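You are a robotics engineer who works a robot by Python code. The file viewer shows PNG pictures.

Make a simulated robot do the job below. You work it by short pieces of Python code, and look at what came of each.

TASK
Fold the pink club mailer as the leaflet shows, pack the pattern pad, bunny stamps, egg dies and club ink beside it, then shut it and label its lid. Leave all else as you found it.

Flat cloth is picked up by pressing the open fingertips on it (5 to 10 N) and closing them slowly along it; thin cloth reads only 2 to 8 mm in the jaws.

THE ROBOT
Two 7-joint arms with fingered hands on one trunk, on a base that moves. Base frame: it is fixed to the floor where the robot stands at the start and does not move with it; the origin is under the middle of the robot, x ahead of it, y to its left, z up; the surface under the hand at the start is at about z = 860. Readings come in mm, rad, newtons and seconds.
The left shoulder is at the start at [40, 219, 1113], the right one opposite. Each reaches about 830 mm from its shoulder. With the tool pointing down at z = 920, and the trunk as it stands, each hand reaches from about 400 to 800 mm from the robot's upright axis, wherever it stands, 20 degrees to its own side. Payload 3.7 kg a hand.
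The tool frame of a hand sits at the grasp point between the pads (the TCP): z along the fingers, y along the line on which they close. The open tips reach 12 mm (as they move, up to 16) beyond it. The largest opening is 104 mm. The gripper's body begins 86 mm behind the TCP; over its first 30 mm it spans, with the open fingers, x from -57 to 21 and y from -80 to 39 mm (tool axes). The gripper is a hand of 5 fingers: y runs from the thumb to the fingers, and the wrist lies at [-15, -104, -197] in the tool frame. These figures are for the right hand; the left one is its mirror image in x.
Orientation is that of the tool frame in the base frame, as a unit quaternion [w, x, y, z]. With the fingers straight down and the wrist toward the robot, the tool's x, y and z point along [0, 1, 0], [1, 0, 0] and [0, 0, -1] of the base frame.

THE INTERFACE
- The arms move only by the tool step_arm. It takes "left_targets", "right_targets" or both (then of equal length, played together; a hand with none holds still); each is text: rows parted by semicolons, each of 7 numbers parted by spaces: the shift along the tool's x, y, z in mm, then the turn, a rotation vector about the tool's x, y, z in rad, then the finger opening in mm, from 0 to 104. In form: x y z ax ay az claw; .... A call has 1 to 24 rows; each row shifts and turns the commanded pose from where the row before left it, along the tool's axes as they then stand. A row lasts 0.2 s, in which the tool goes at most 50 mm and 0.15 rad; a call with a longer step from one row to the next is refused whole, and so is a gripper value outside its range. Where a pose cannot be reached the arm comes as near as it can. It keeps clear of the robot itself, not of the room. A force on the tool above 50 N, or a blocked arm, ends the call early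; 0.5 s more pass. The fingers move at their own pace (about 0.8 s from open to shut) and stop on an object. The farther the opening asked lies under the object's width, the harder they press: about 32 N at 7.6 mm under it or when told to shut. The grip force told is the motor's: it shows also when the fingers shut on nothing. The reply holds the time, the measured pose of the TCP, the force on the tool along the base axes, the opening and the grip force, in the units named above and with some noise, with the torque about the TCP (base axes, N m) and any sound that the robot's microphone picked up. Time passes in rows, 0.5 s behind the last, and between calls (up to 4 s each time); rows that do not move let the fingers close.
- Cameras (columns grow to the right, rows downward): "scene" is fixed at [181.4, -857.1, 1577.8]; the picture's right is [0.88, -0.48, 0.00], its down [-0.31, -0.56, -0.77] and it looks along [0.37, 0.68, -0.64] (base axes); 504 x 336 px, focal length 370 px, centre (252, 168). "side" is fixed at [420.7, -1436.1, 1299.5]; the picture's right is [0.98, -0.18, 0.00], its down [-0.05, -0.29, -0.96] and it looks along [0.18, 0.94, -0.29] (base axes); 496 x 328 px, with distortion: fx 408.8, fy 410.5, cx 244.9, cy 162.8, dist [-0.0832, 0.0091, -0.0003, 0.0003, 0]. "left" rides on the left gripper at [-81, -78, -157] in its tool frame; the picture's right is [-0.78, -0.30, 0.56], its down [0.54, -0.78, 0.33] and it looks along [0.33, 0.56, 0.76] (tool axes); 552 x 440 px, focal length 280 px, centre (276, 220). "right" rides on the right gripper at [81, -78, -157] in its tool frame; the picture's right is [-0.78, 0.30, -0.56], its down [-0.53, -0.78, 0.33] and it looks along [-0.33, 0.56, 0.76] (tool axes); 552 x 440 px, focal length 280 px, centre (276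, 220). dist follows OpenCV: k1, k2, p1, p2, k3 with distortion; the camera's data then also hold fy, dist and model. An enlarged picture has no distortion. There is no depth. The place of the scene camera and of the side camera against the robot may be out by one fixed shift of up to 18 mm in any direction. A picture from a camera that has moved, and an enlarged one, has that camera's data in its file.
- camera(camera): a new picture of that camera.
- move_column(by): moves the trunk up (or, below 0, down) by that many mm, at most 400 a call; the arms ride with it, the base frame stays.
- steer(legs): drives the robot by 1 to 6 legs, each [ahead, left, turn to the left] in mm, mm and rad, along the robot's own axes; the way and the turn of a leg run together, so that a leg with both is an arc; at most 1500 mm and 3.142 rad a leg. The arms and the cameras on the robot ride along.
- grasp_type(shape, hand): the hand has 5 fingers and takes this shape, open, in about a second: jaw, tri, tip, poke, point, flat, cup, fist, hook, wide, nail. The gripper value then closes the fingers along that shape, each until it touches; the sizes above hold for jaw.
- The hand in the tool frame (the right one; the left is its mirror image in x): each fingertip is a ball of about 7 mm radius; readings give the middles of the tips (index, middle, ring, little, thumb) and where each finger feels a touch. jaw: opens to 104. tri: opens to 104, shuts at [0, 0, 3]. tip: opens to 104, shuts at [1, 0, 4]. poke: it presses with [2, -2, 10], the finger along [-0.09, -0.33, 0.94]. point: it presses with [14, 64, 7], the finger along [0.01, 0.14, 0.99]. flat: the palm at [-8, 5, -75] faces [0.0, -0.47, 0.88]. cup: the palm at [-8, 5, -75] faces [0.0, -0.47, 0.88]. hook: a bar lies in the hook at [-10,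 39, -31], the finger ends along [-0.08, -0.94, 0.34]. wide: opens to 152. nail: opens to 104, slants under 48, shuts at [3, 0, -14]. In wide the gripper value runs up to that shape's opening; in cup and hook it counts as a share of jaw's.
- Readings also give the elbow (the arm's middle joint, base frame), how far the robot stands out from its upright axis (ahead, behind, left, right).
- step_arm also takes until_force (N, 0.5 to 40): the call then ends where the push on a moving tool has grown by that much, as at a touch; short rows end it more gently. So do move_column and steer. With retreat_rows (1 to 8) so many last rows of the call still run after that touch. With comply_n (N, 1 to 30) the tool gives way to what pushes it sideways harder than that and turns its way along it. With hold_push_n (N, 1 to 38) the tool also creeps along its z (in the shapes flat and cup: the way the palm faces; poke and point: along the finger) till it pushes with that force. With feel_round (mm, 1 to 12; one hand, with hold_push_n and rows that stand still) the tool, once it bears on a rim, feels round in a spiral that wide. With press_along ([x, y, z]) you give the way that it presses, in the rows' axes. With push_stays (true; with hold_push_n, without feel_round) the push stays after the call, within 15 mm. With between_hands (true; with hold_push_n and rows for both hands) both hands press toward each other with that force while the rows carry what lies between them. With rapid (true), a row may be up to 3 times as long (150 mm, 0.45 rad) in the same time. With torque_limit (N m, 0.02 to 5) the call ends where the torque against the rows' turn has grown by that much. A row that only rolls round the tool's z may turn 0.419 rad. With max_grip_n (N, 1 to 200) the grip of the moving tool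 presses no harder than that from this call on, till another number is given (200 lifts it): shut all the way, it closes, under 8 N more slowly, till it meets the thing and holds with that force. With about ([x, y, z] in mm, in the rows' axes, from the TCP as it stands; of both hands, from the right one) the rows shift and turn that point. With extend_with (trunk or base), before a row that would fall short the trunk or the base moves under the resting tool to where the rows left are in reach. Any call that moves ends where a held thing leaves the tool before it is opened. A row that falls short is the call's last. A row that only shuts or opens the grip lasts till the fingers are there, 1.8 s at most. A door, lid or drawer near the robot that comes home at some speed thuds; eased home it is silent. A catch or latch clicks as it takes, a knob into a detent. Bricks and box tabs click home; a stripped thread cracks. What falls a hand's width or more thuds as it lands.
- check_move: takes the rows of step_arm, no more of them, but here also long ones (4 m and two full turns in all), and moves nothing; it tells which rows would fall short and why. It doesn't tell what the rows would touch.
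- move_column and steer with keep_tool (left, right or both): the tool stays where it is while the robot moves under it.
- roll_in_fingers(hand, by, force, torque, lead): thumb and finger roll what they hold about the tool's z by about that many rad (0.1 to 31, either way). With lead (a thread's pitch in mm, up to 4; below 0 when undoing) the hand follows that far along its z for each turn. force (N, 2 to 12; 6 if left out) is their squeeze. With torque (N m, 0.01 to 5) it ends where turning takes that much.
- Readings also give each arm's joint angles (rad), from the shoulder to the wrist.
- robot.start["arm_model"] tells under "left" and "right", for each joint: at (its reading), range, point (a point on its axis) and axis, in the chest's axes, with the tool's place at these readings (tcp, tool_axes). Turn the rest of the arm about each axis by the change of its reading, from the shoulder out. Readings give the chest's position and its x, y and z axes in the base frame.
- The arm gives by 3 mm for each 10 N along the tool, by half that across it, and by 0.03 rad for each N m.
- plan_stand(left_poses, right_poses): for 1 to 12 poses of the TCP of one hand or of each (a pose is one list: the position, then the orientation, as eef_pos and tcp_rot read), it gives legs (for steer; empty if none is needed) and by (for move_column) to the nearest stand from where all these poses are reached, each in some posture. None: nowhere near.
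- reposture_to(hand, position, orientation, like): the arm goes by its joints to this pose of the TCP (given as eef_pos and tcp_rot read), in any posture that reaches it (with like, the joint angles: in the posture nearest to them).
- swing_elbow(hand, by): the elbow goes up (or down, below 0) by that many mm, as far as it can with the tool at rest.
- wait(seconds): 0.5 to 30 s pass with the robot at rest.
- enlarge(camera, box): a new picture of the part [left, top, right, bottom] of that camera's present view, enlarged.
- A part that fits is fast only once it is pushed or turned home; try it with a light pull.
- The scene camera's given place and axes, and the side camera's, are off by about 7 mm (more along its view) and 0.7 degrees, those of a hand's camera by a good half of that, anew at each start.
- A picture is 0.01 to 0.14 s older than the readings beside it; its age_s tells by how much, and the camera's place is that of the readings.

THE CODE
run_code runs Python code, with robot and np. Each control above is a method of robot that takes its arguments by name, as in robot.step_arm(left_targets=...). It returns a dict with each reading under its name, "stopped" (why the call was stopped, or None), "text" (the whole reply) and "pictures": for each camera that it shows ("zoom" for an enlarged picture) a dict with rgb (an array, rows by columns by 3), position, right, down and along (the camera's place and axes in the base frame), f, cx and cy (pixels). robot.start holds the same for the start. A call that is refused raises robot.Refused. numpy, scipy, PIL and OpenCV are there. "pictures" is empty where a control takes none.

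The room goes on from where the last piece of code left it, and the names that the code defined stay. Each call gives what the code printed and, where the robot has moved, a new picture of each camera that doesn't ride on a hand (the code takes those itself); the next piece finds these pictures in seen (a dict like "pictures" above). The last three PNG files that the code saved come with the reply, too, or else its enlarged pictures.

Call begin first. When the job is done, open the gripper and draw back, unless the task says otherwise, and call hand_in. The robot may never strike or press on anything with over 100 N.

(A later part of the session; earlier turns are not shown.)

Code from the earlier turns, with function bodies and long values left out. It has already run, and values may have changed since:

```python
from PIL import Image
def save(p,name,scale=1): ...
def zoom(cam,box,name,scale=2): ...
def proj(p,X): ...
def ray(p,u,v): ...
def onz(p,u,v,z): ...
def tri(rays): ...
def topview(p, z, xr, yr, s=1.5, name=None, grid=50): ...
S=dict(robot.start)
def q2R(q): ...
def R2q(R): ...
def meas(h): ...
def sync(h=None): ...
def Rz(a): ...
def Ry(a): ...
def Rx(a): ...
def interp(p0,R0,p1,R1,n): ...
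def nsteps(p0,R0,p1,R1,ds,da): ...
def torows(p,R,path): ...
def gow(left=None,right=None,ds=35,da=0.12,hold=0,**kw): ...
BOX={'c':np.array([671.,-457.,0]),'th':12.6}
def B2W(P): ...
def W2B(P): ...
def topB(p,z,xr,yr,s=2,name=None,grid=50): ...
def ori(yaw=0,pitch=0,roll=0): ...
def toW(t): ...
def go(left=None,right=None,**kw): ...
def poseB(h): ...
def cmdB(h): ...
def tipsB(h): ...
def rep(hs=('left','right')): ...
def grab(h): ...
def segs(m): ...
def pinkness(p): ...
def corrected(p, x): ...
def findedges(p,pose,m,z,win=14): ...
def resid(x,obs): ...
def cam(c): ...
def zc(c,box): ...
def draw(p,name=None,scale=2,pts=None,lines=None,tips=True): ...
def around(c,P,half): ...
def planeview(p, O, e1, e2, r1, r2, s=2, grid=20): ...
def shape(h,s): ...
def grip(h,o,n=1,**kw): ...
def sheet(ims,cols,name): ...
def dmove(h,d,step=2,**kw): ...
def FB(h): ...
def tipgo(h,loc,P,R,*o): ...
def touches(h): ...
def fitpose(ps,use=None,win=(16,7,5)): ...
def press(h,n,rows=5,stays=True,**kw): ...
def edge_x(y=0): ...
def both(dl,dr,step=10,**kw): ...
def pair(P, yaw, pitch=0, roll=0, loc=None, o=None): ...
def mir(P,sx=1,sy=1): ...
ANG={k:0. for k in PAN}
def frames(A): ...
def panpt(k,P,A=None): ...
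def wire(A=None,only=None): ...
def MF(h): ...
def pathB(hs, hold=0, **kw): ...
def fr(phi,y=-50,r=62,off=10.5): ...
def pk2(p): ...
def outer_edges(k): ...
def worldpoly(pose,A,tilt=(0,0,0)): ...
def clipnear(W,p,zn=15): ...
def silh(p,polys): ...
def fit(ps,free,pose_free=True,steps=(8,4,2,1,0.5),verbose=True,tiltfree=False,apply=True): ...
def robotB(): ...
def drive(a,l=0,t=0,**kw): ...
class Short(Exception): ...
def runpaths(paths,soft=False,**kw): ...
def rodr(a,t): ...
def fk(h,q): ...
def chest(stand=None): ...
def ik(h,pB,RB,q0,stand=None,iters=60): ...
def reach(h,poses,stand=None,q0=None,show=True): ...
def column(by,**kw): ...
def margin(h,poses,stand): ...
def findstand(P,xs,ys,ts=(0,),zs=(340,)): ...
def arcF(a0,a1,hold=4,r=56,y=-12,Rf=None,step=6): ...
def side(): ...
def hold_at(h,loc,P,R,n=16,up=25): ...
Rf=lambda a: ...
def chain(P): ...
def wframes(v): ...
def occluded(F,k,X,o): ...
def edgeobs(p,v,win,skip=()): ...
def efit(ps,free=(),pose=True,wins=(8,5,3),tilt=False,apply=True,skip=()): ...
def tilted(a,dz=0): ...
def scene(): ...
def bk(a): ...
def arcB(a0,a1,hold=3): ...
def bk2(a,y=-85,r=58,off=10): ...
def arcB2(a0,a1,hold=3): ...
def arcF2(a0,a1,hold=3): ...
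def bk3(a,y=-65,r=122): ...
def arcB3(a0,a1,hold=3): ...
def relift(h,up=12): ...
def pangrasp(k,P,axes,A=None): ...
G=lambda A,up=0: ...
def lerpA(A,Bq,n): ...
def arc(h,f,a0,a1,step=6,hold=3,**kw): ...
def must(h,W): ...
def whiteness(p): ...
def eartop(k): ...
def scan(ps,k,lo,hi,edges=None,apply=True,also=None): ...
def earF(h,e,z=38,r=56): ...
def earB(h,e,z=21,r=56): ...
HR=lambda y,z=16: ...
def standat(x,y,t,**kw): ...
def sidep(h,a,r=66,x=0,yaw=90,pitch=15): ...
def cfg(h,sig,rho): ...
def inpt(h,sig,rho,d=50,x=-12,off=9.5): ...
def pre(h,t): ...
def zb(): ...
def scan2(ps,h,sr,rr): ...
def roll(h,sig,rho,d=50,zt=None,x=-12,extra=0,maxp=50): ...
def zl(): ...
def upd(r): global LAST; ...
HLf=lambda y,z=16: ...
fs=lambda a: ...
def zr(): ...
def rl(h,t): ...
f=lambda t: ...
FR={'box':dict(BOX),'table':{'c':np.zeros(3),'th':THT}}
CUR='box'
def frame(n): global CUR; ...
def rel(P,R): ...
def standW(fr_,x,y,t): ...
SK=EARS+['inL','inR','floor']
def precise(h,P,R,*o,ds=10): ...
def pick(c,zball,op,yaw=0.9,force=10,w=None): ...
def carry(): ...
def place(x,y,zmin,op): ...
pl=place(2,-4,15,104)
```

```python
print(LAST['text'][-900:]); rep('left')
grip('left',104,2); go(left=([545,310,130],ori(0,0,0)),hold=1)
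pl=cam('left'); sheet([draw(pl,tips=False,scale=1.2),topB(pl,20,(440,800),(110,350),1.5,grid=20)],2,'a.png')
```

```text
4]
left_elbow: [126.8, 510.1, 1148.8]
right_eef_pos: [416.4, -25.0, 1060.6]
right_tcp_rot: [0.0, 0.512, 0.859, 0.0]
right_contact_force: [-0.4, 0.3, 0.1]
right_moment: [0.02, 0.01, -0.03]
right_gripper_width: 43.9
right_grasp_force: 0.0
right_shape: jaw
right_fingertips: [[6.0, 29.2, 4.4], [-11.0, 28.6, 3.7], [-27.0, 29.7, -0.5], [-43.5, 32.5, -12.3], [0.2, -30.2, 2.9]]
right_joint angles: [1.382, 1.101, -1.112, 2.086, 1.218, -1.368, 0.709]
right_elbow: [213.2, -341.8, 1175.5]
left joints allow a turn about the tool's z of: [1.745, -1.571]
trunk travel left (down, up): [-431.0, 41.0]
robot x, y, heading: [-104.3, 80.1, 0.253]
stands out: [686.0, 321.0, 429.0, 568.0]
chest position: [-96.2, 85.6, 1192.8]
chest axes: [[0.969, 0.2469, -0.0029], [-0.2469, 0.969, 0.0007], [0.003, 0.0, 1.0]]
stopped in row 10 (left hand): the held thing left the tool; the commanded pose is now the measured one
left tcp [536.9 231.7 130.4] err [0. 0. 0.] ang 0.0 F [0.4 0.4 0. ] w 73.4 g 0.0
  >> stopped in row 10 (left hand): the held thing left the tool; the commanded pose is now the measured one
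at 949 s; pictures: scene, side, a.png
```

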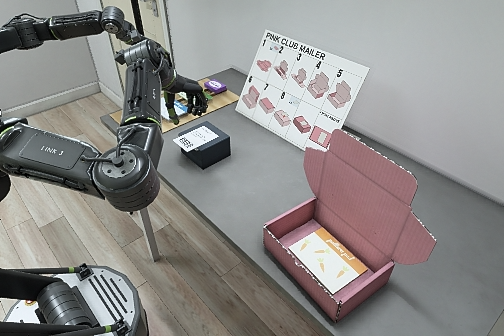

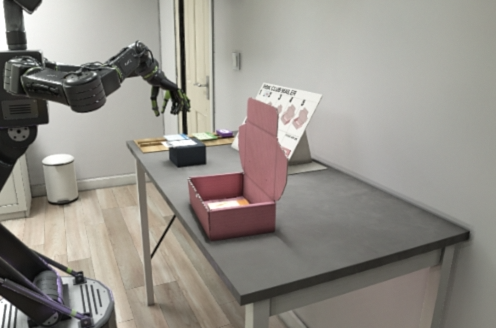

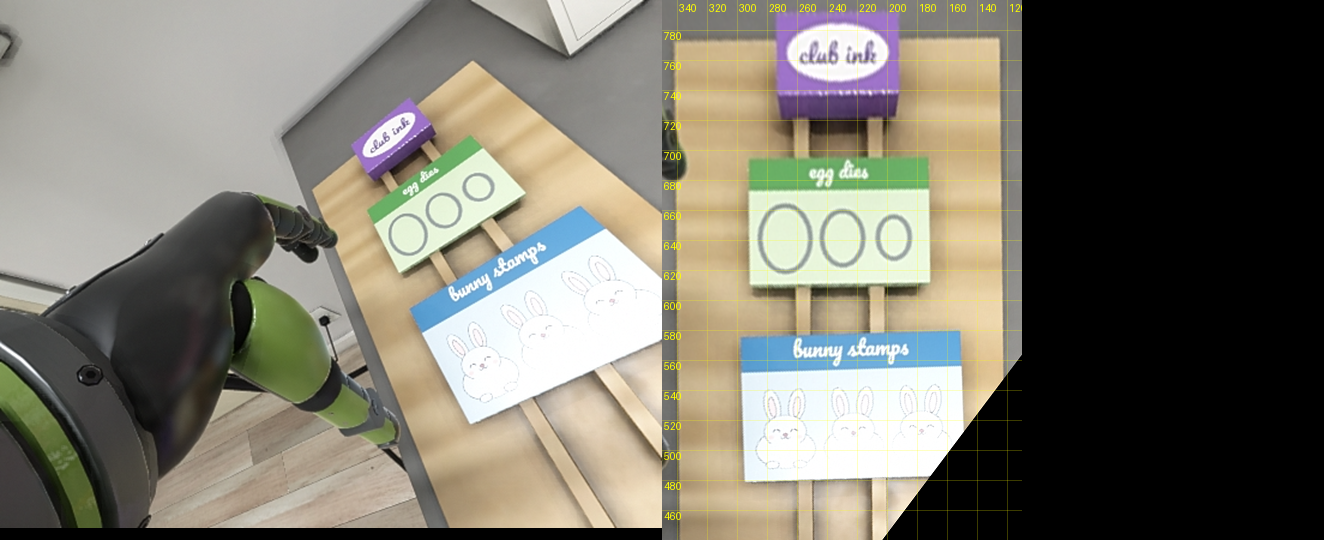

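```python
def pick(c,zt,op,cl,yaw=0.9,force=10):
    R=ori(yaw,0,0)
    go(left=([c[0],c[1],zt+55],R,op)); e=precise('left',[c[0],c[1],zt+24],R)
    go(left=(np.array([c[0],c[1],zt+22])-e*[1,1,0],R),ds=3)
    r=go(left=(np.array([c[0],c[1],zt])-e*[1,1,0],R),ds=2,until_force=2.5); rep('left')
    if r['bad']: raise Short('touched on the way down')
    grip('left',cl,4,max_grip_n=force); rep('left')
    dmove('left',[0,0,8],step=2,hold=2)
def watch(n,dt=3):
    for i in range(n):
        upd(robot.wait(seconds=dt)); print(S['t'],S['left_gripper_width'],S['left_grasp_force'],LAST.get('left_touch'))
pick((527.5,229),18.5,104,89,yaw=1.3,force=10); watch(5)
```

```text
left tcp [526.2 230.1  18.1] err [ 0.4  0.6 -0.4] ang 0.4 F [-0.4 -0.2  0.9] w 101.3 g 0.0
left tcp [526.3 230.4  18.2] err [ 0.6  0.9 -0.3] ang 0.3 F [ 0.2 -0.7  0.6] w 91.2 g 9.5
  >> left_mean force: [-0.08, -0.04, 0.24] | left_touch: [[-8.9, 49.1, -4.2], [9.0, 49.1, 1.5], -, -, [0.0, -46.1, -5.0]] | right_mean force: [0.05, -0.01, 0.03]
961.3 94.3 10.2 [[-8.9, 48.3, -3.1], [8.2, 49.0, 0.6], None, None, [-0.9, -48.7, -2.6]]
964.3 92.1 8.1 [[-9.0, 47.5, -3.5], [9.2, 47.5, -0.3], None, None, [-0.2, -48.5, -5.0]]
967.3 93.5 10.1 [[-9.4, 48.2, -2.8], [10.3, 48.3, -0.2], None, None, [-0.6, -47.3, -3.0]]
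970.3 91.9 10.1 [[-9.2, 48.4, -3.1], [8.7, 48.5, -0.3], None, None, [-1.0, -48.0, -3.6]]
973.3 93.0 9.8 [[-9.3, 49.3, -2.5], [7.9, 47.8, -0.2], None, None, [-0.4, -48.1, -5.0]]
at 973 s; pictures: scene, side
```

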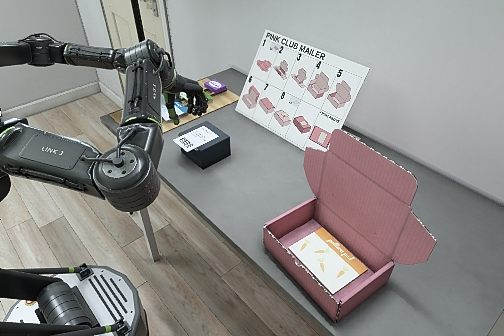

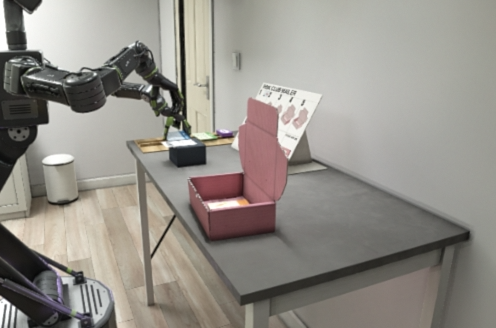

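```python
go(right=([470,-30,110],ori(35,15,0)),hold=1)
i1=draw(cam('right'),scale=1.2); dmove('left',[0,0,20],step=3,hold=1); watch(3,2)
sheet([i1,draw(cam('right'),scale=1.2)],2,'a.png')
```

```text
979.2 91.6 10.0 [[-8.6, 47.6, -3.4], [8.8, 48.5, 0.3], None, None, [0.0, -47.4, -3.8]]
981.2 91.3 9.1 [[-8.7, 47.8, -2.8], [8.4, 47.4, -0.2], None, None, [-0.4, -47.6, -4.2]]
983.2 92.4 10.2 [[-9.2, 48.5, -3.2], [7.6, 48.1, -0.3], None, None, [-0.4, -47.1, -4.2]]
at 983 s; pictures: scene, side, a.png
```

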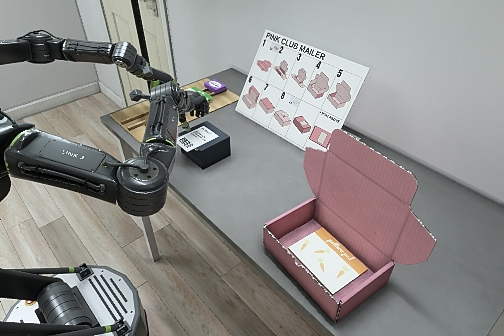

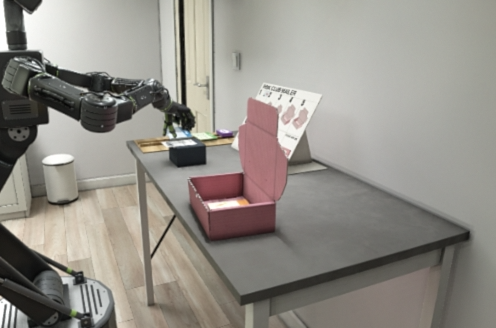

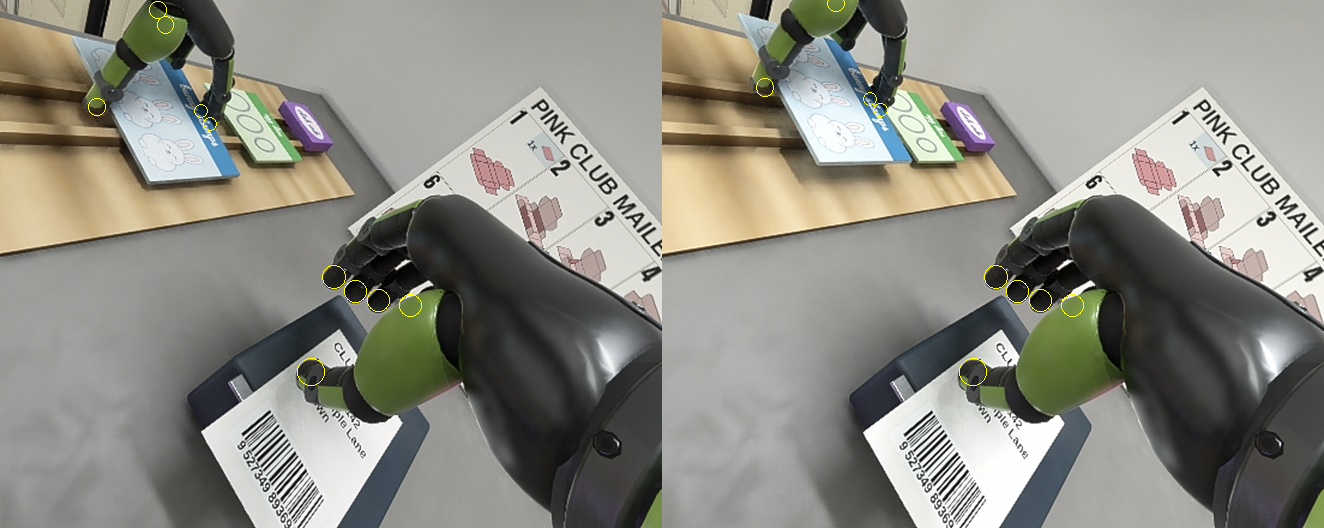

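```python
def carry():
    x,y,t=robotB(); go(right=([x+470,y-200,210],ori(15,0,0)))
    p,R=cmdB('left'); go(left=([p[0],p[1],70],R),ds=5); go(left=([400,235,135],ori(0,0,0)),ds=6); print(LAST.get('left_touch'))
    standat(-150,150,0,keep_tool='left'); print(LAST.get('left_touch'))
    go(right=([300,-130,210],ori(15,0,0)))
    frame('box'); print('hand',poseB('left')[0],robotB())
    frame('table'); tgt=W2B(FR['box']['c'])[1]+25; drive(0,tgt-poseB('left')[0][1]); frame('box')
    print('hand',poseB('left')[0],LAST.get('left_touch'))
    if not any(LAST.get('left_touch') or []): raise Short('lost')
carry()
sheet([draw(zc('scene',[230,150,440,330]),scale=1.3),draw(cam('right'),scale=1.2)],2,'a.png')
```

```text
[[-9.0, 48.1, -1.6], [9.3, 48.0, -1.2], None, None, [-0.9, -48.5, -2.6]]
robot [-144.8  155.    -0.3]
[[-9.2, 47.9, -2.6], [7.7, 47.6, -0.9], None, None, [-0.9, -47.7, -4.1]]
hand [-124.5  813.1  133.7] [-660.7  679.6    5.4]
robot [-155.7 -630.    -1. ]
hand [-53.6  24.9 134.1] [[-8.1, 48.1, -2.5], [7.3, 48.0, -1.7], None, None, [-0.4, -47.7, -2.8]]
at 1000 s; pictures: scene, side, a.png
```

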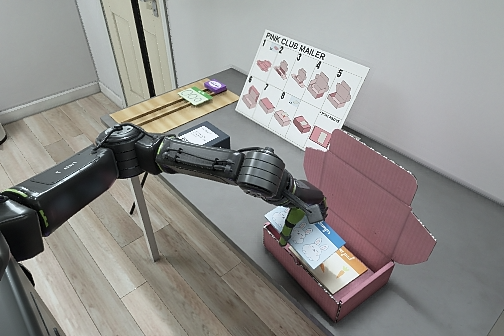

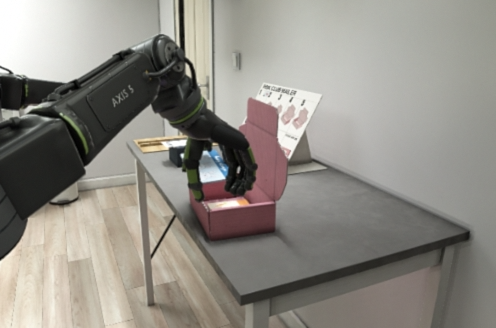

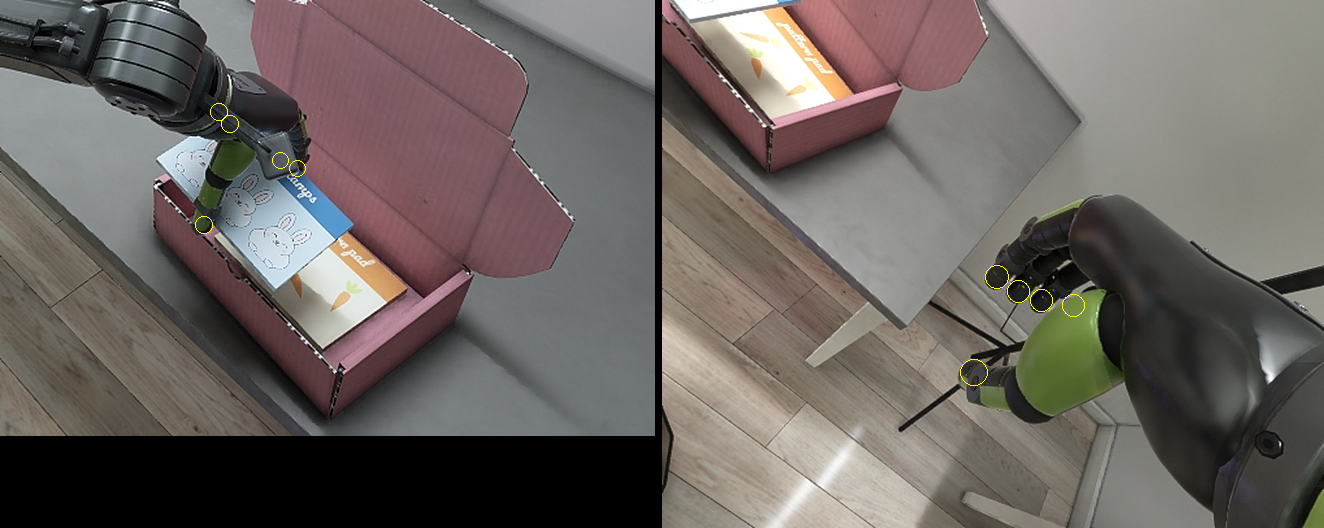

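```python
def place(x,y,zmin,op,rollc=0):
    R=ori(0,0,rollc); go(left=([x,y,125],R),ds=8,da=0.05); e=poseB('left')[0]-cmdB('left')[0]
    go(left=(np.array([x,y,zmin+30])-e*[1,1,0],R),ds=8); print(LAST.get('left_touch'))
    go(left=(np.array([x,y,zmin])-e*[1,1,0],ori(0,0,rollc*0.3)),ds=2.5,until_force=2); rep('left')
    dmove('left',[0,0,0.8],step=1); grip('left',op,3); rep('left')
    dmove('left',[0,0,20],step=5); dmove('left',[-6,0,95],step=15); go(left=([-130,170,170],ori(-10,0,0)))
    ps=scene(); pl=cam('left'); pr=cam('right'); efit([ps,pr,pl],['back','front','lid'],skip=SK,wins=(5,4,3)); return pl
pl=place(2,5,15,104,-8); topB(pl,19,(-110,110),(-140,140),2,'a.png',grid=20)
```

```text
[[-8.5, 47.8, -3.3], [9.2, 48.0, -2.3], None, None, [-0.8, -48.6, -3.2]]
left tcp [ 2.9  3.2 24.8] err [0. 0. 0.] ang 0.0 F [ 0.6  0.  -0.9] w 90.6 g 8.4
  >> left_touch: [[-7.2, 47.1, -3.2], [10.2, 50.6, 2.6], -, -, [-0.5, -47.8, -3.2]] | stopped in row 10 (left hand): the force on the tool changed by as much as was asked; the commanded pose now lies on the row's line, as far along as the tool got
left tcp [ 2.3  4.1 24.4] err [-0.6  0.9 -1.2] ang 0.0 F [-0.9  0.7 -0.5] w 98.7 g 0.1
  >> left_mean force: [-0.32, -0.08, 0.12] | left_touch: [-, [8.4, 72.7, -13.1], -, -, -] | right_mean force: [0.16, -0.17, 0.08]
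efit {'x': 569.6, 'y': -466.1, 'th': 7.5, 'back': 88.7, 'front': 85.8, 'lid': -0.3} n 249 {'back': 0, 'front': 97, 'lid': 0} med 0.26
at 1015 s; pictures: scene, side, a.png
```

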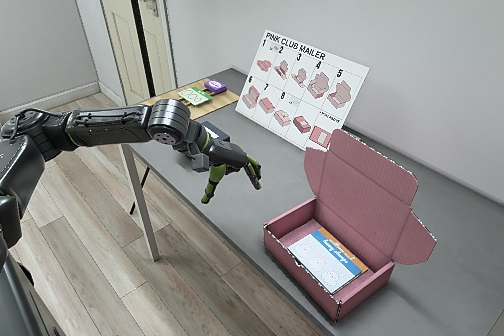

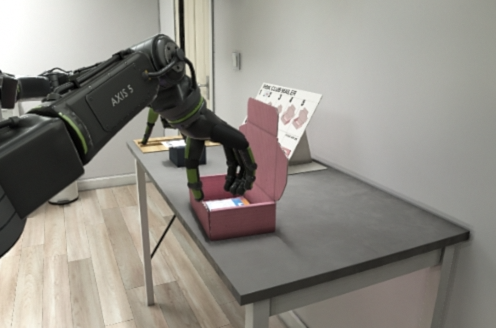

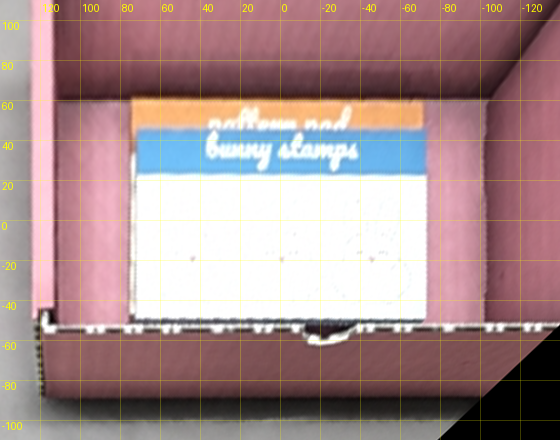

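```python
def totray(a):
    go(right=rel([450,-210,210],ori(15,0,0)),left=rel([450,210,180],ori(-10,0,0)))
    frame('table'); x,y,t=robotB(); standat(x,110,0); standat(a,110,0)
totray(-20)
go(left=([650,310,110],ori(0,0,0),104),hold=1)
pl=cam('left'); sheet([topB(pl,21.5,(590,800),(150,310),2.5,grid=20),topB(pl,34,(590,800),(150,310),2.5,grid=20)],2,'a.png'); print(W2B(pl['position']))
```

```text
robot [-153.9  110.4    0. ]
robot [-15.  107.9   0.1]
[566.9 234.5 274.7]
at 1025 s; pictures: scene, side, a.png
```

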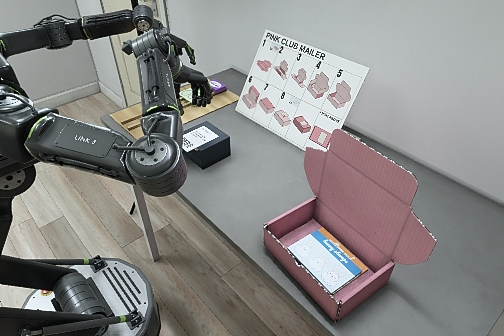

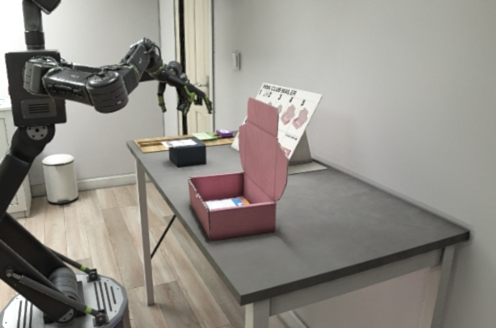

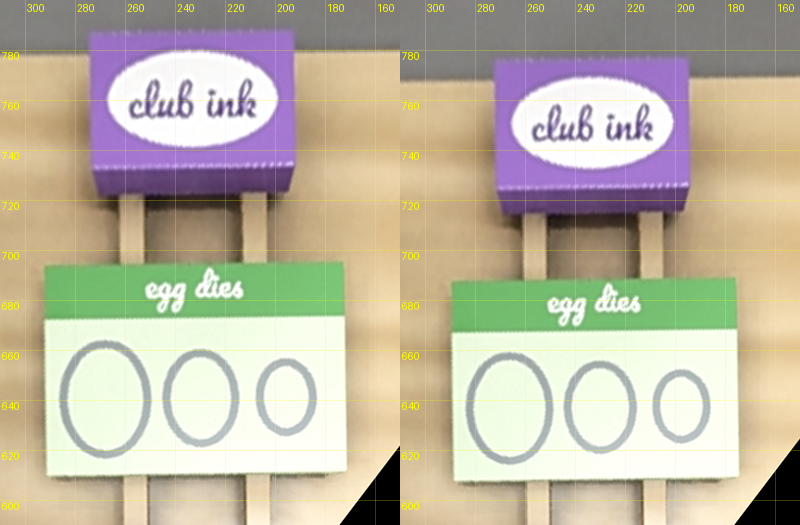

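```python
pick((652.7,230.5),19,98,77,yaw=0.8,force=9); dmove('left',[0,0,12],step=3); watch(3,3)
draw(cam('left'),'a.png',scale=1.0)
```

```text
left tcp [652.3 231.9  20.2] err [0.5 1.6 1.2] ang 0.4 F [-0.   0.3 -0.8] w 95.2 g 0.0
left tcp [652.3 231.8  20.4] err [0.4 1.5 1.4] ang 0.4 F [-0.4 -0.8 -0.1] w 79.7 g 8.9
  >> left_mean force: [-0.19, 0.19, 0.02] | left_touch: [[-9.1, 41.6, 1.6], [8.5, 42.9, 2.3], -, -, [0.5, -42.6, 0.9]] | right_mean force: [-0.09, 0.05, 0.25]
1040.0 79.8 9.2 [[-9.1, 42.0, 1.4], [9.1, 42.2, 1.8], None, None, [0.5, -41.3, 1.1]]
1043.0 79.8 9.0 [[-9.2, 41.6, 1.8], [8.5, 42.2, 1.6], None, None, [-0.1, -42.2, 0.9]]
1046.0 79.8 9.0 [[-9.2, 42.1, 1.7], [9.1, 41.2, 2.0], None, None, [0.2, -41.6, 1.2]]
at 1046 s; pictures: scene, side, a.png
```

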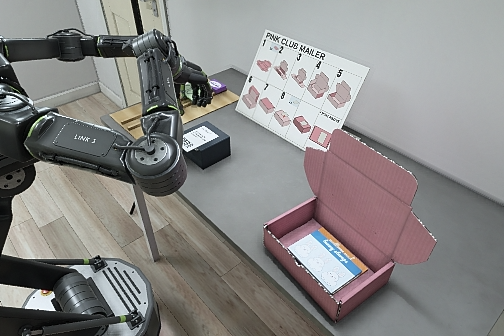

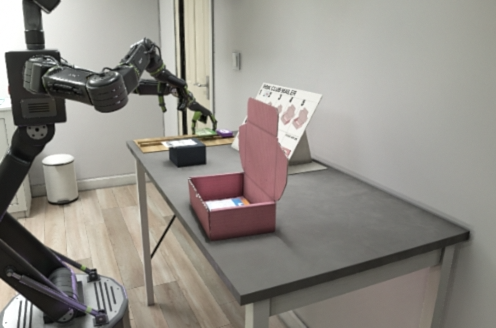

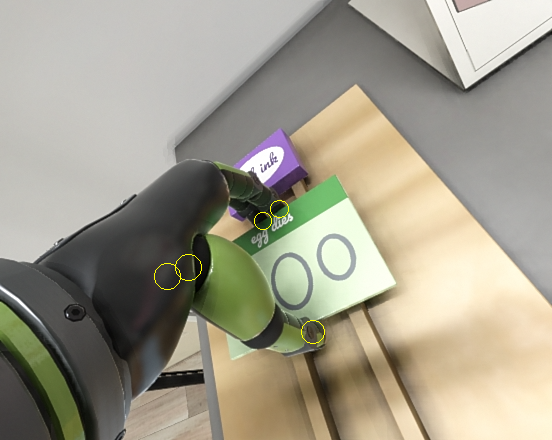

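```python
carry(); pl=place(2,0,22,92,0); topB(pl,24,(-110,110),(-140,140),2,'a.png',grid=20)
```

```text
[[-8.8, 43.0, -0.1], None, None, None, [0.1, -40.5, 1.0]]
robot [-148.4  149.    -0.1]
[[-9.2, 41.8, 1.1], None, None, None, [-1.8, -41.4, 0.8]]
hand [-128.9  813.3  136.2] [-666.4  669.9    5.8]
robot [-145.2 -629.4    0.8]
hand [-45.1  44.4 136.8] [[-9.4, 43.0, -1.7], [8.2, 43.7, -6.7], None, None, [-0.1, -41.0, 1.1]]
[[-8.3, 42.3, -4.2], None, None, None, [-0.3, -40.7, 1.8]]
left tcp [ 1.1 -1.2 27.9] err [0. 0. 0.] ang 0.0 F [-0.9  0.6  0.2] w 75.5 g 2.1
  >> left_touch: [[-8.6, 42.2, -4.1], [12.2, 45.2, 12.2], -, -, [-1.1, -40.9, 0.1]] | stopped in row 11 (left hand): the force on the tool changed by as much as was asked; the commanded pose now lies on the row's line, as far along as the tool got
left tcp [-0.5  0.4 30.1] err [-1.5  1.5  1.4] ang 0.1 F [-0.4  0.1 -0.8] w 91.4 g 0.1
  >> left_mean force: [0.0, -0.16, -0.09] | right_mean force: [0.0, -0.07, 0.06]
efit {'x': 570.1, 'y': -466.4, 'th': 7.5, 'back': 89.1, 'front': 85.7, 'lid': -0.7} n 264 {'back': 0, 'front': 95, 'lid': 0} med 0.54
at 1084 s; pictures: scene, side, a.png
```

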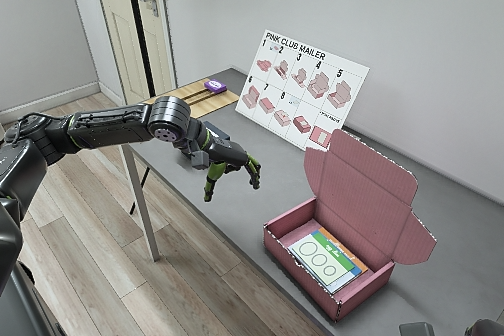

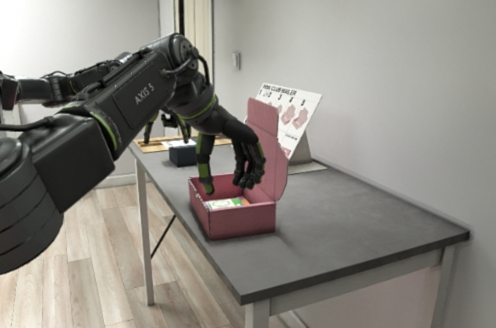

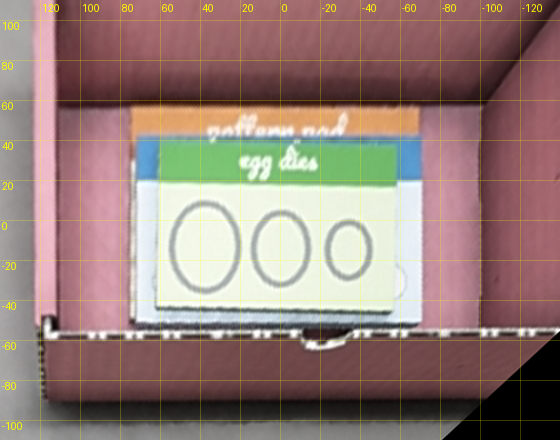

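```python
import inspect
print(CUR, BOX, robotB())
rep()
```

```text
box {'c': array([ 570.1, -466.4,    0. ]), 'th': 7.453506385870612} [-584.  -104.7    6.8]
left tcp [-130.3  170.7  171.9] err [0.4 0.6 1.9] ang 0.6 F [0.1 0.3 0.3] w 91.4 g 0.1
right tcp [-102.9 -332.2  210.8] err [-1.2 -0.9  0.3] ang 0.0 F [-0.   0.4  1. ] w 43.9 g 0.0
at 1084 s; pictures: none, as the robot has not moved
```

```python
totray(-15)
print(robotB()); rep()
ps=scene(); pl=cam('left')
Image.fromarray(np.array(pl['rgb']).astype('uint8')).resize((1104,880)).save('l.png')
print(reach('left',[([752,233,85],ori(0.9,0,0)),([752,233,27],ori(0.9,0,0))],stand=(50,110,0,robotB()[2] if False else 336)))
```

```text
robot [-155.4  105.8    1. ]
robot [-18.5 107.5  -0.2]
[-18.5 107.5  -0.2]
left tcp [434.8 319.3 182.3] err [0. 0. 0.] ang 0.0 F [-0.8 -0.   0.5] w 91.4 g 0.1
right tcp [ 435.7 -100.2  209.6] err [0. 0. 0.] ang 0.0 F [ 0.2 -0.   0. ] w 43.9 g 0.1
   left OK  [1.32, 0.25, -1.21, 0.88, 0.82, -1.12, 0.67] elbow [392. 390. 268.] wrist [647. 246. 282.]
   left OK  [1.24, 0.22, -1.23, 0.81, 0.78, -1.0, 0.68] elbow [387. 381. 243.] wrist [647. 246. 224.]
True
at 1093 s; pictures: scene, side, l.png
```

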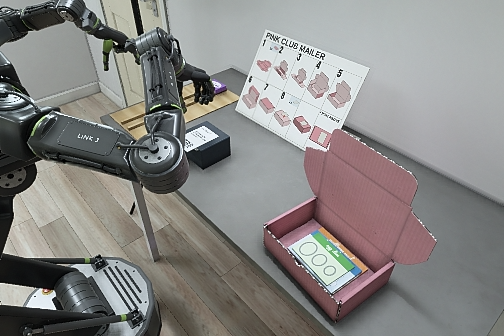

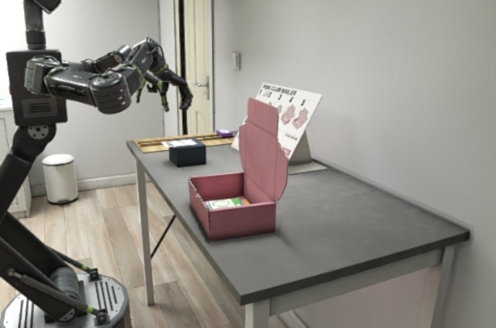

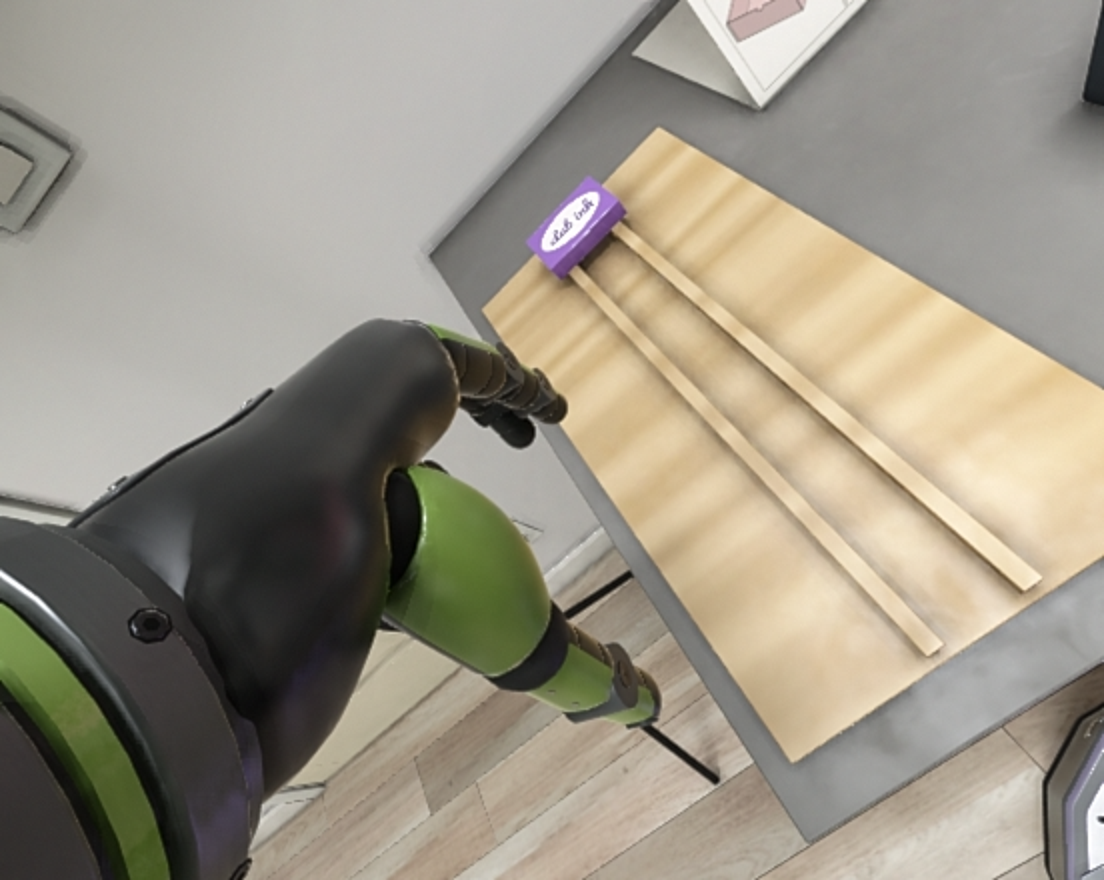

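```python
r=upd(robot.wait(seconds=0.5)); print(r['text'])
pr=cam('right'); Image.fromarray(np.array(pr['rgb']).astype('uint8')).resize((1104,880)).save('r.png')
for a in (20,35,50):
    print(a,margin('left',[([752,233,85],ori(0.9,0,0)),([752,233,27],ori(0.9,0,0))],(a,110,0,336)))
```

```text
t: 1093.3
left_eef_pos: [351.3, 412.8, 1040.6]
left_tcp_rot: [0.001, 0.687, 0.727, -0.004]
left_contact_force: [-0.3, 0.6, 0.3]
left_mean force: [-0.34, 0.27, 0.22]
left_moment: [-0.03, -0.05, 0.01]
left_gripper_width: 91.4
left_grasp_force: 0.1
left_shape: tri
left_fingertips: [[-8.4, 54.1, 4.2], [9.1, 52.6, 4.2], [25.0, -6.8, -55.1], [35.4, -7.9, -62.6], [0.1, -55.1, 2.0]]
left_joint angles: [1.279, 1.056, -1.056, 2.197, 1.103, -1.457, 0.892]
left_elbow: [48.2, 624.9, 1155.6]
right_eef_pos: [448.7, 3.2, 1070.1]
right_tcp_rot: [0.0, 0.511, 0.859, -0.001]
right_contact_force: [0.5, 0.3, 0.3]
right_mean force: [0.28, -0.21, -0.1]
right_moment: [0.03, -0.02, 0.01]
right_gripper_width: 43.9
right_grasp_force: 0.1
right_shape: jaw
right_fingertips: [[6.0, 29.2, 4.4], [-11.0, 28.6, 3.7], [-27.0, 29.7, -0.5], [-43.5, 32.5, -12.3], [0.2, -30.2, 2.9]]
right_joint angles: [1.337, 1.049, -1.014, 2.161, 1.206, -1.47, 0.773]
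right_elbow: [278.9, -323.2, 1161.0]
trunk travel left (down, up): [-431.0, 41.0]
robot x, y, heading: [-42.9, 100.3, 0.231]
stands out: [528.0, 322.0, 559.0, 559.0]
chest position: [-36.0, 103.0, 1193.7]
chest axes: [[0.9731, 0.2302, -0.0019], [-0.2302, 0.9731, 0.0], [0.0018, 0.0004, 1.0]]
20 0.14325451919616286
35 0.2434700211374067
50 0.3083978612056739
at 1093 s; pictures: scene, side, r.png
```

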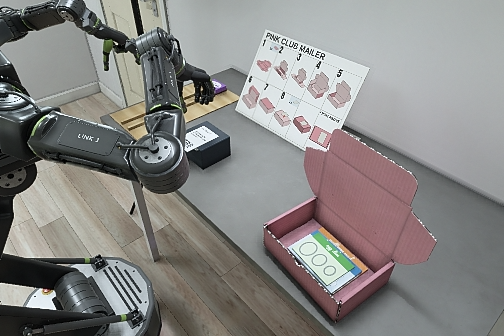

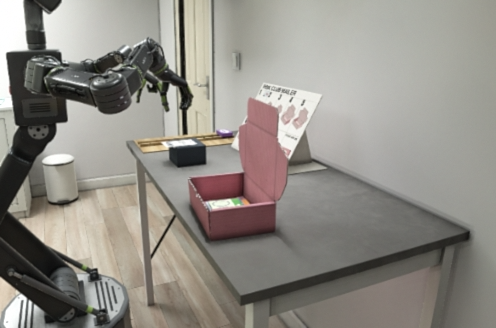

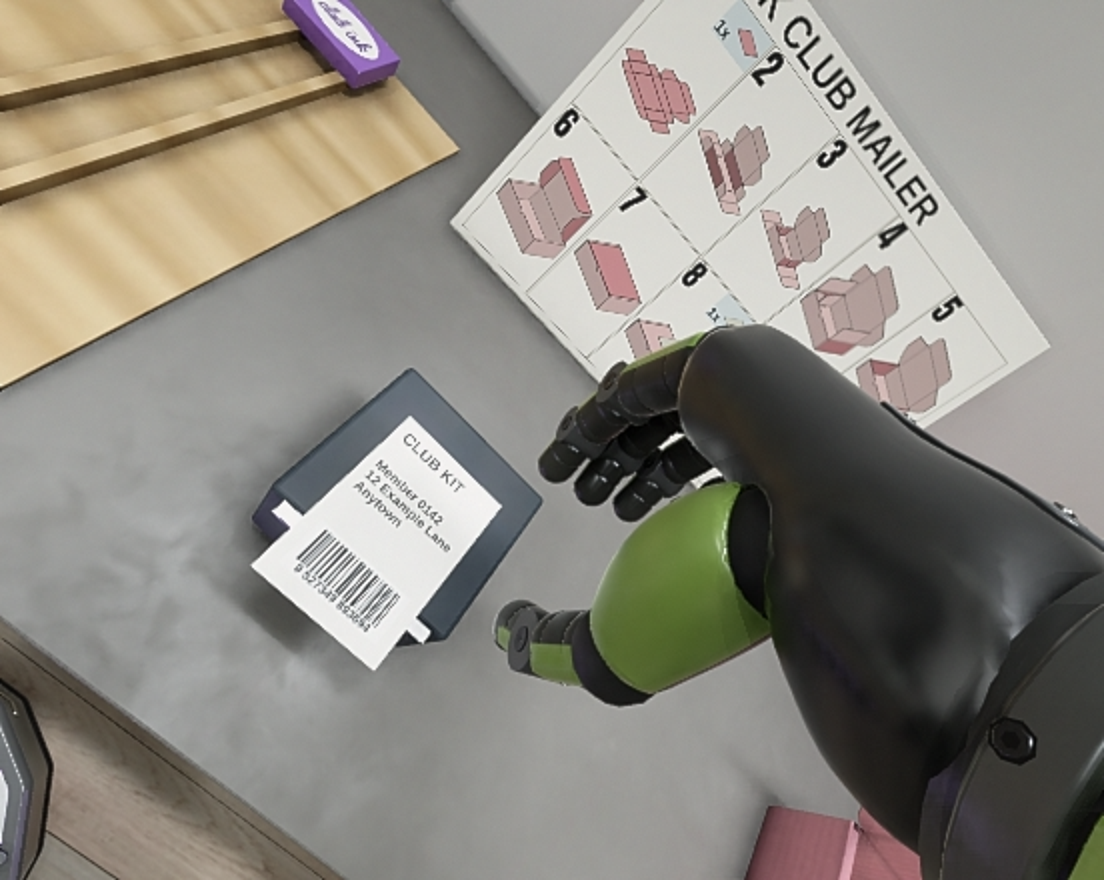

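```python
LBLPICS=[pr]
standat(40,110,0)
LBLPICS.append(cam('right'))
R=ori(0.9,0,0)
must('left',[([600,260,150],R),([752,233,110],R),([752,233,27],R)])
go(left=([600,250,150],R,72)); pA=cam('left'); go(left=([745,233,110],R,72)); pB=cam('left'); rep('left')
ims=[topB(p,34,(680,830),(150,320),s=4,grid=10) for p in (pA,pB,LBLPICS[-1])]
sheet(ims,3,'ink.png')
```

```text
robot [ 43.2 111.4  -0.3]
left tcp [744.9 234.4 110.1] err [-0.1  1.4  0.1] ang 0.3 F [0.5 0.4 0.1] w 71.3 g 0.2
at 1098 s; pictures: scene, side, ink.png
```

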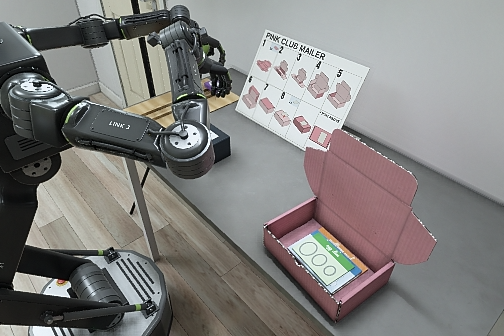

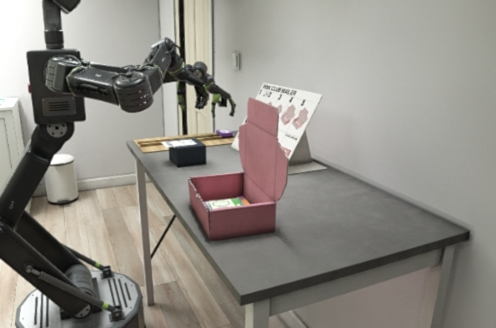

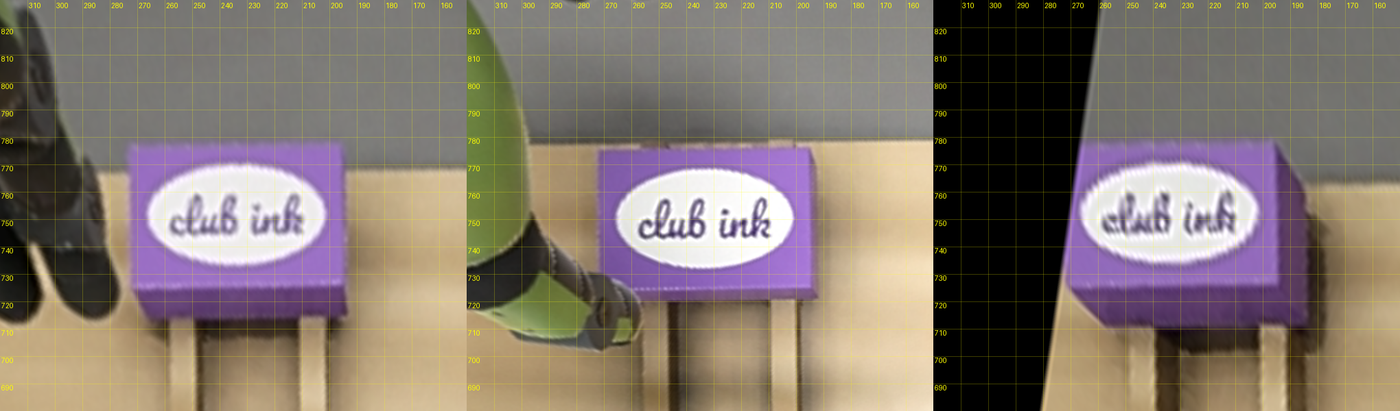

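```python
pick((750.5,233.5),28.5,72,45,yaw=0.5,force=10)
rep('left'); print(LAST.get('left_touch')); watch(2,1.5)
Image.fromarray(np.array(cam('left')['rgb']).astype('uint8')).resize((1104,880)).save('l.png')
```

```text
left tcp [750.4 233.7  27.8] err [ 0.4 -0.1 -0.7] ang 0.0 F [-0.7 -0.  -0.1] w 71.3 g 0.1
left tcp [750.4 233.9  27.9] err [ 0.4  0.1 -0.6] ang 0.0 F [ 0.1 -0.  -0.6] w 47.2 g 9.8
  >> left_mean force: [-0.07, 0.15, 0.05] | left_touch: [[-7.8, 25.4, 3.5], [7.9, 26.0, 4.0], -, -, [-0.4, -25.9, 3.5]] | right_mean force: [-0.01, 0.01, -0.08]
left tcp [750.2 233.4  37.7] err [ 0.2 -0.3  1.2] ang 0.0 F [-0.4  0.4  0.2] w 47.2 g 10.1
  >> left_mean force: [0.02, -0.31, -0.3] | left_touch: [[-8.9, 25.8, 4.3], [8.4, 26.9, 4.4], -, -, [0.0, -26.6, 3.0]] | right_mean force: [0.35, -0.15, 0.02]
[[-8.9, 25.8, 4.3], [8.4, 26.9, 4.4], None, None, [0.0, -26.6, 3.0]]
1109.8 47.4 9.7 [[-9.0, 25.8, 5.1], [7.6, 25.9, 3.9], None, None, [-1.1, -26.1, 2.8]]
1111.3 47.4 9.8 [[-8.2, 25.9, 4.4], [8.2, 26.1, 4.1], None, None, [-1.4, -25.9, 3.3]]
at 1111 s; pictures: scene, side, l.png
```

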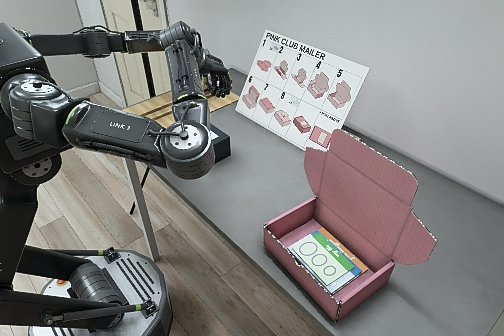

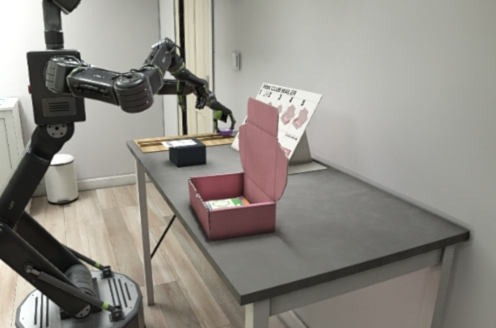

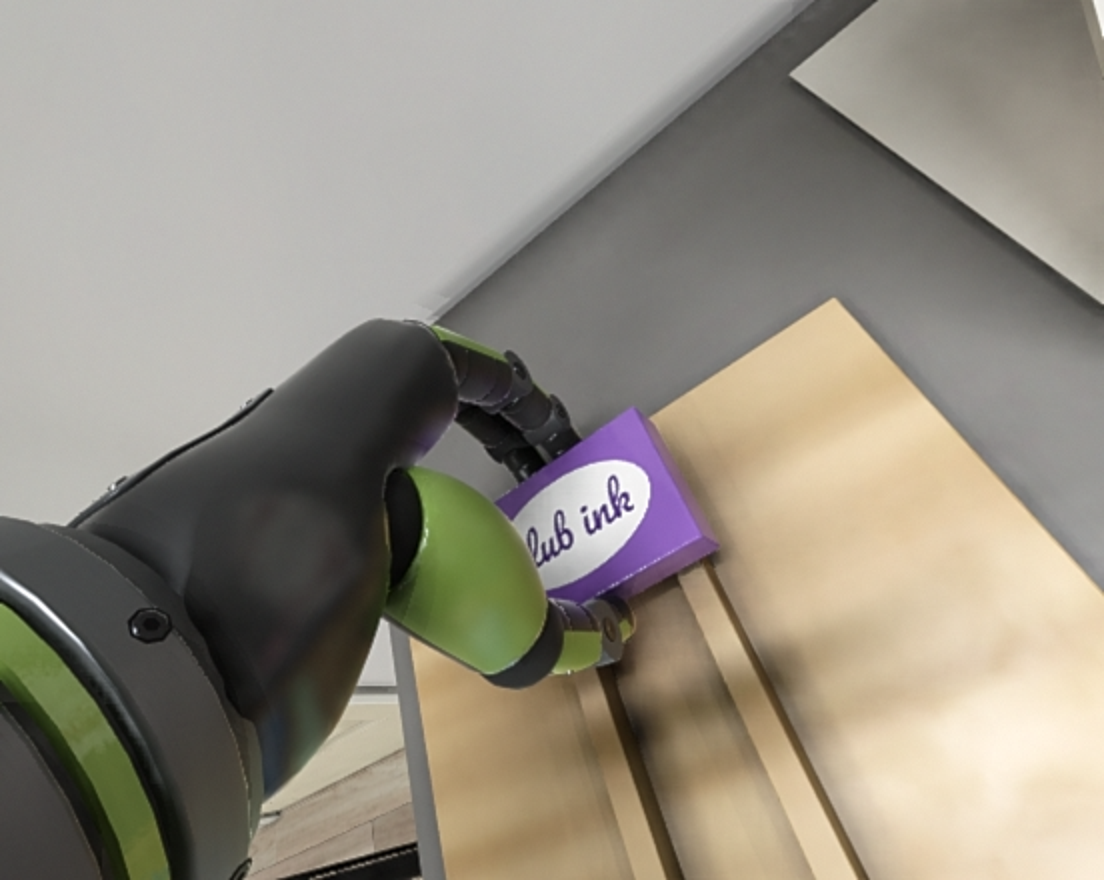

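```python
dmove('left',[0,0,32],step=5)
standat(-15,110,0)
carry()
print(robotB()); rep()
```

```text
robot [-10.3 108.8  -0.1]
[[-8.7, 25.6, 4.6], [9.7, 26.4, 4.0], None, None, [0.0, -26.1, 2.6]]
robot [-152.3  151.     0.2]
[[-9.9, 26.4, 4.4], [9.0, 26.1, 4.2], None, None, [-0.1, -25.8, 2.7]]
hand [-127.7  811.3  132.9] [-671.6  670.8    6.1]
robot [-158.4 -662.2   -0.5]
hand [-46.2  -2.4 133.3] [[-8.9, 26.7, 4.8], [9.1, 26.2, 3.8], None, None, [-0.1, -25.7, 3.3]]
[-593.7 -138.7    5.5]
left tcp [-46.2  -2.4 133.3] err [0. 0. 0.] ang 0.0 F [ 0.3 -0.5  0.4] w 47.4 g 9.3
right tcp [-115.6 -374.2  210.6] err [0. 0. 0.] ang 0.0 F [-0.6  0.1 -0.2] w 43.9 g 0.1
  >> left_touch: [[-8.9, 26.7, 4.8], [9.1, 26.2, 3.8], -, -, [-0.1, -25.7, 3.3]]
at 1138 s; pictures: scene, side
```

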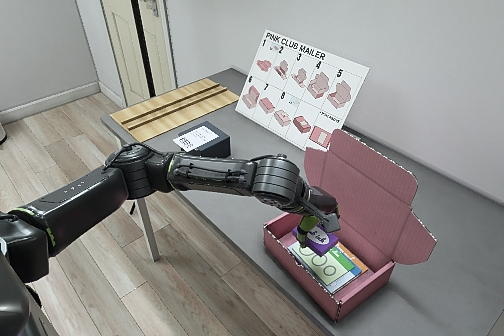

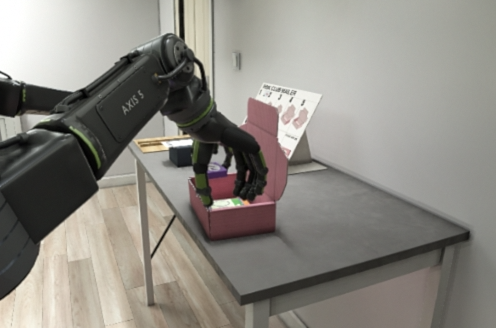

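```python
pl=place(0,0,32,64)
z=zc('scene',[250,110,450,330]); Image.fromarray(np.array(z['rgb']).astype('uint8')).save('z.png')
Image.fromarray(np.array(pl['rgb']).astype('uint8')).resize((1104,880)).save('l.png'); print(ANG)
```

```text
[[-9.4, 25.8, 3.5], [9.2, 25.9, 4.1], None, None, [-0.2, -26.5, 3.4]]
left tcp [-0.4 -0.5 34.2] err [0. 0. 0.] ang 0.0 F [ 0.5 -0.3  0.8] w 46.9 g 9.3
  >> left_touch: [[-8.8, 26.8, 4.3], [9.3, 26.1, 3.7], -, -, [-0.3, -25.9, 3.2]] | stopped in row 12 (left hand): the force on the tool changed by as much as was asked; the commanded pose now lies on the row's line, as far along as the tool got
left tcp [ 0.5  0.8 34.6] err [ 0.9  1.3 -0.4] ang 0.1 F [-0.6 -0.2 -0.2] w 64.6 g 0.1
  >> left_mean force: [0.1, 0.01, -0.08] | right_mean force: [-0.05, -0.02, 0.08]
efit {'x': 570.0, 'y': -466.3, 'th': 7.4, 'back': 89.1, 'front': 85.9, 'lid': -0.8} n 240 {'back': 0, 'front': 87, 'lid': 0} med 0.52
{'floor': 0.0, 'front': 85.93915955375117, 'back': 89.1439997919508, 'lid': -0.8049191815747209, 'tuck': 1.223421980135556, 'efL': 90, 'ebL': 90, 'dustL': 1.9625910795128618, 'sideL': 90, 'rimL': 90.0, 'inL': 90.0, 'efR': 90, 'ebR': 90, 'dustR': 2.5741176986432603, 'sideR': 90, 'rimR': 90.0, 'inR': 90.0}
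at 1153 s; pictures: scene, side, z.png, l.png
```

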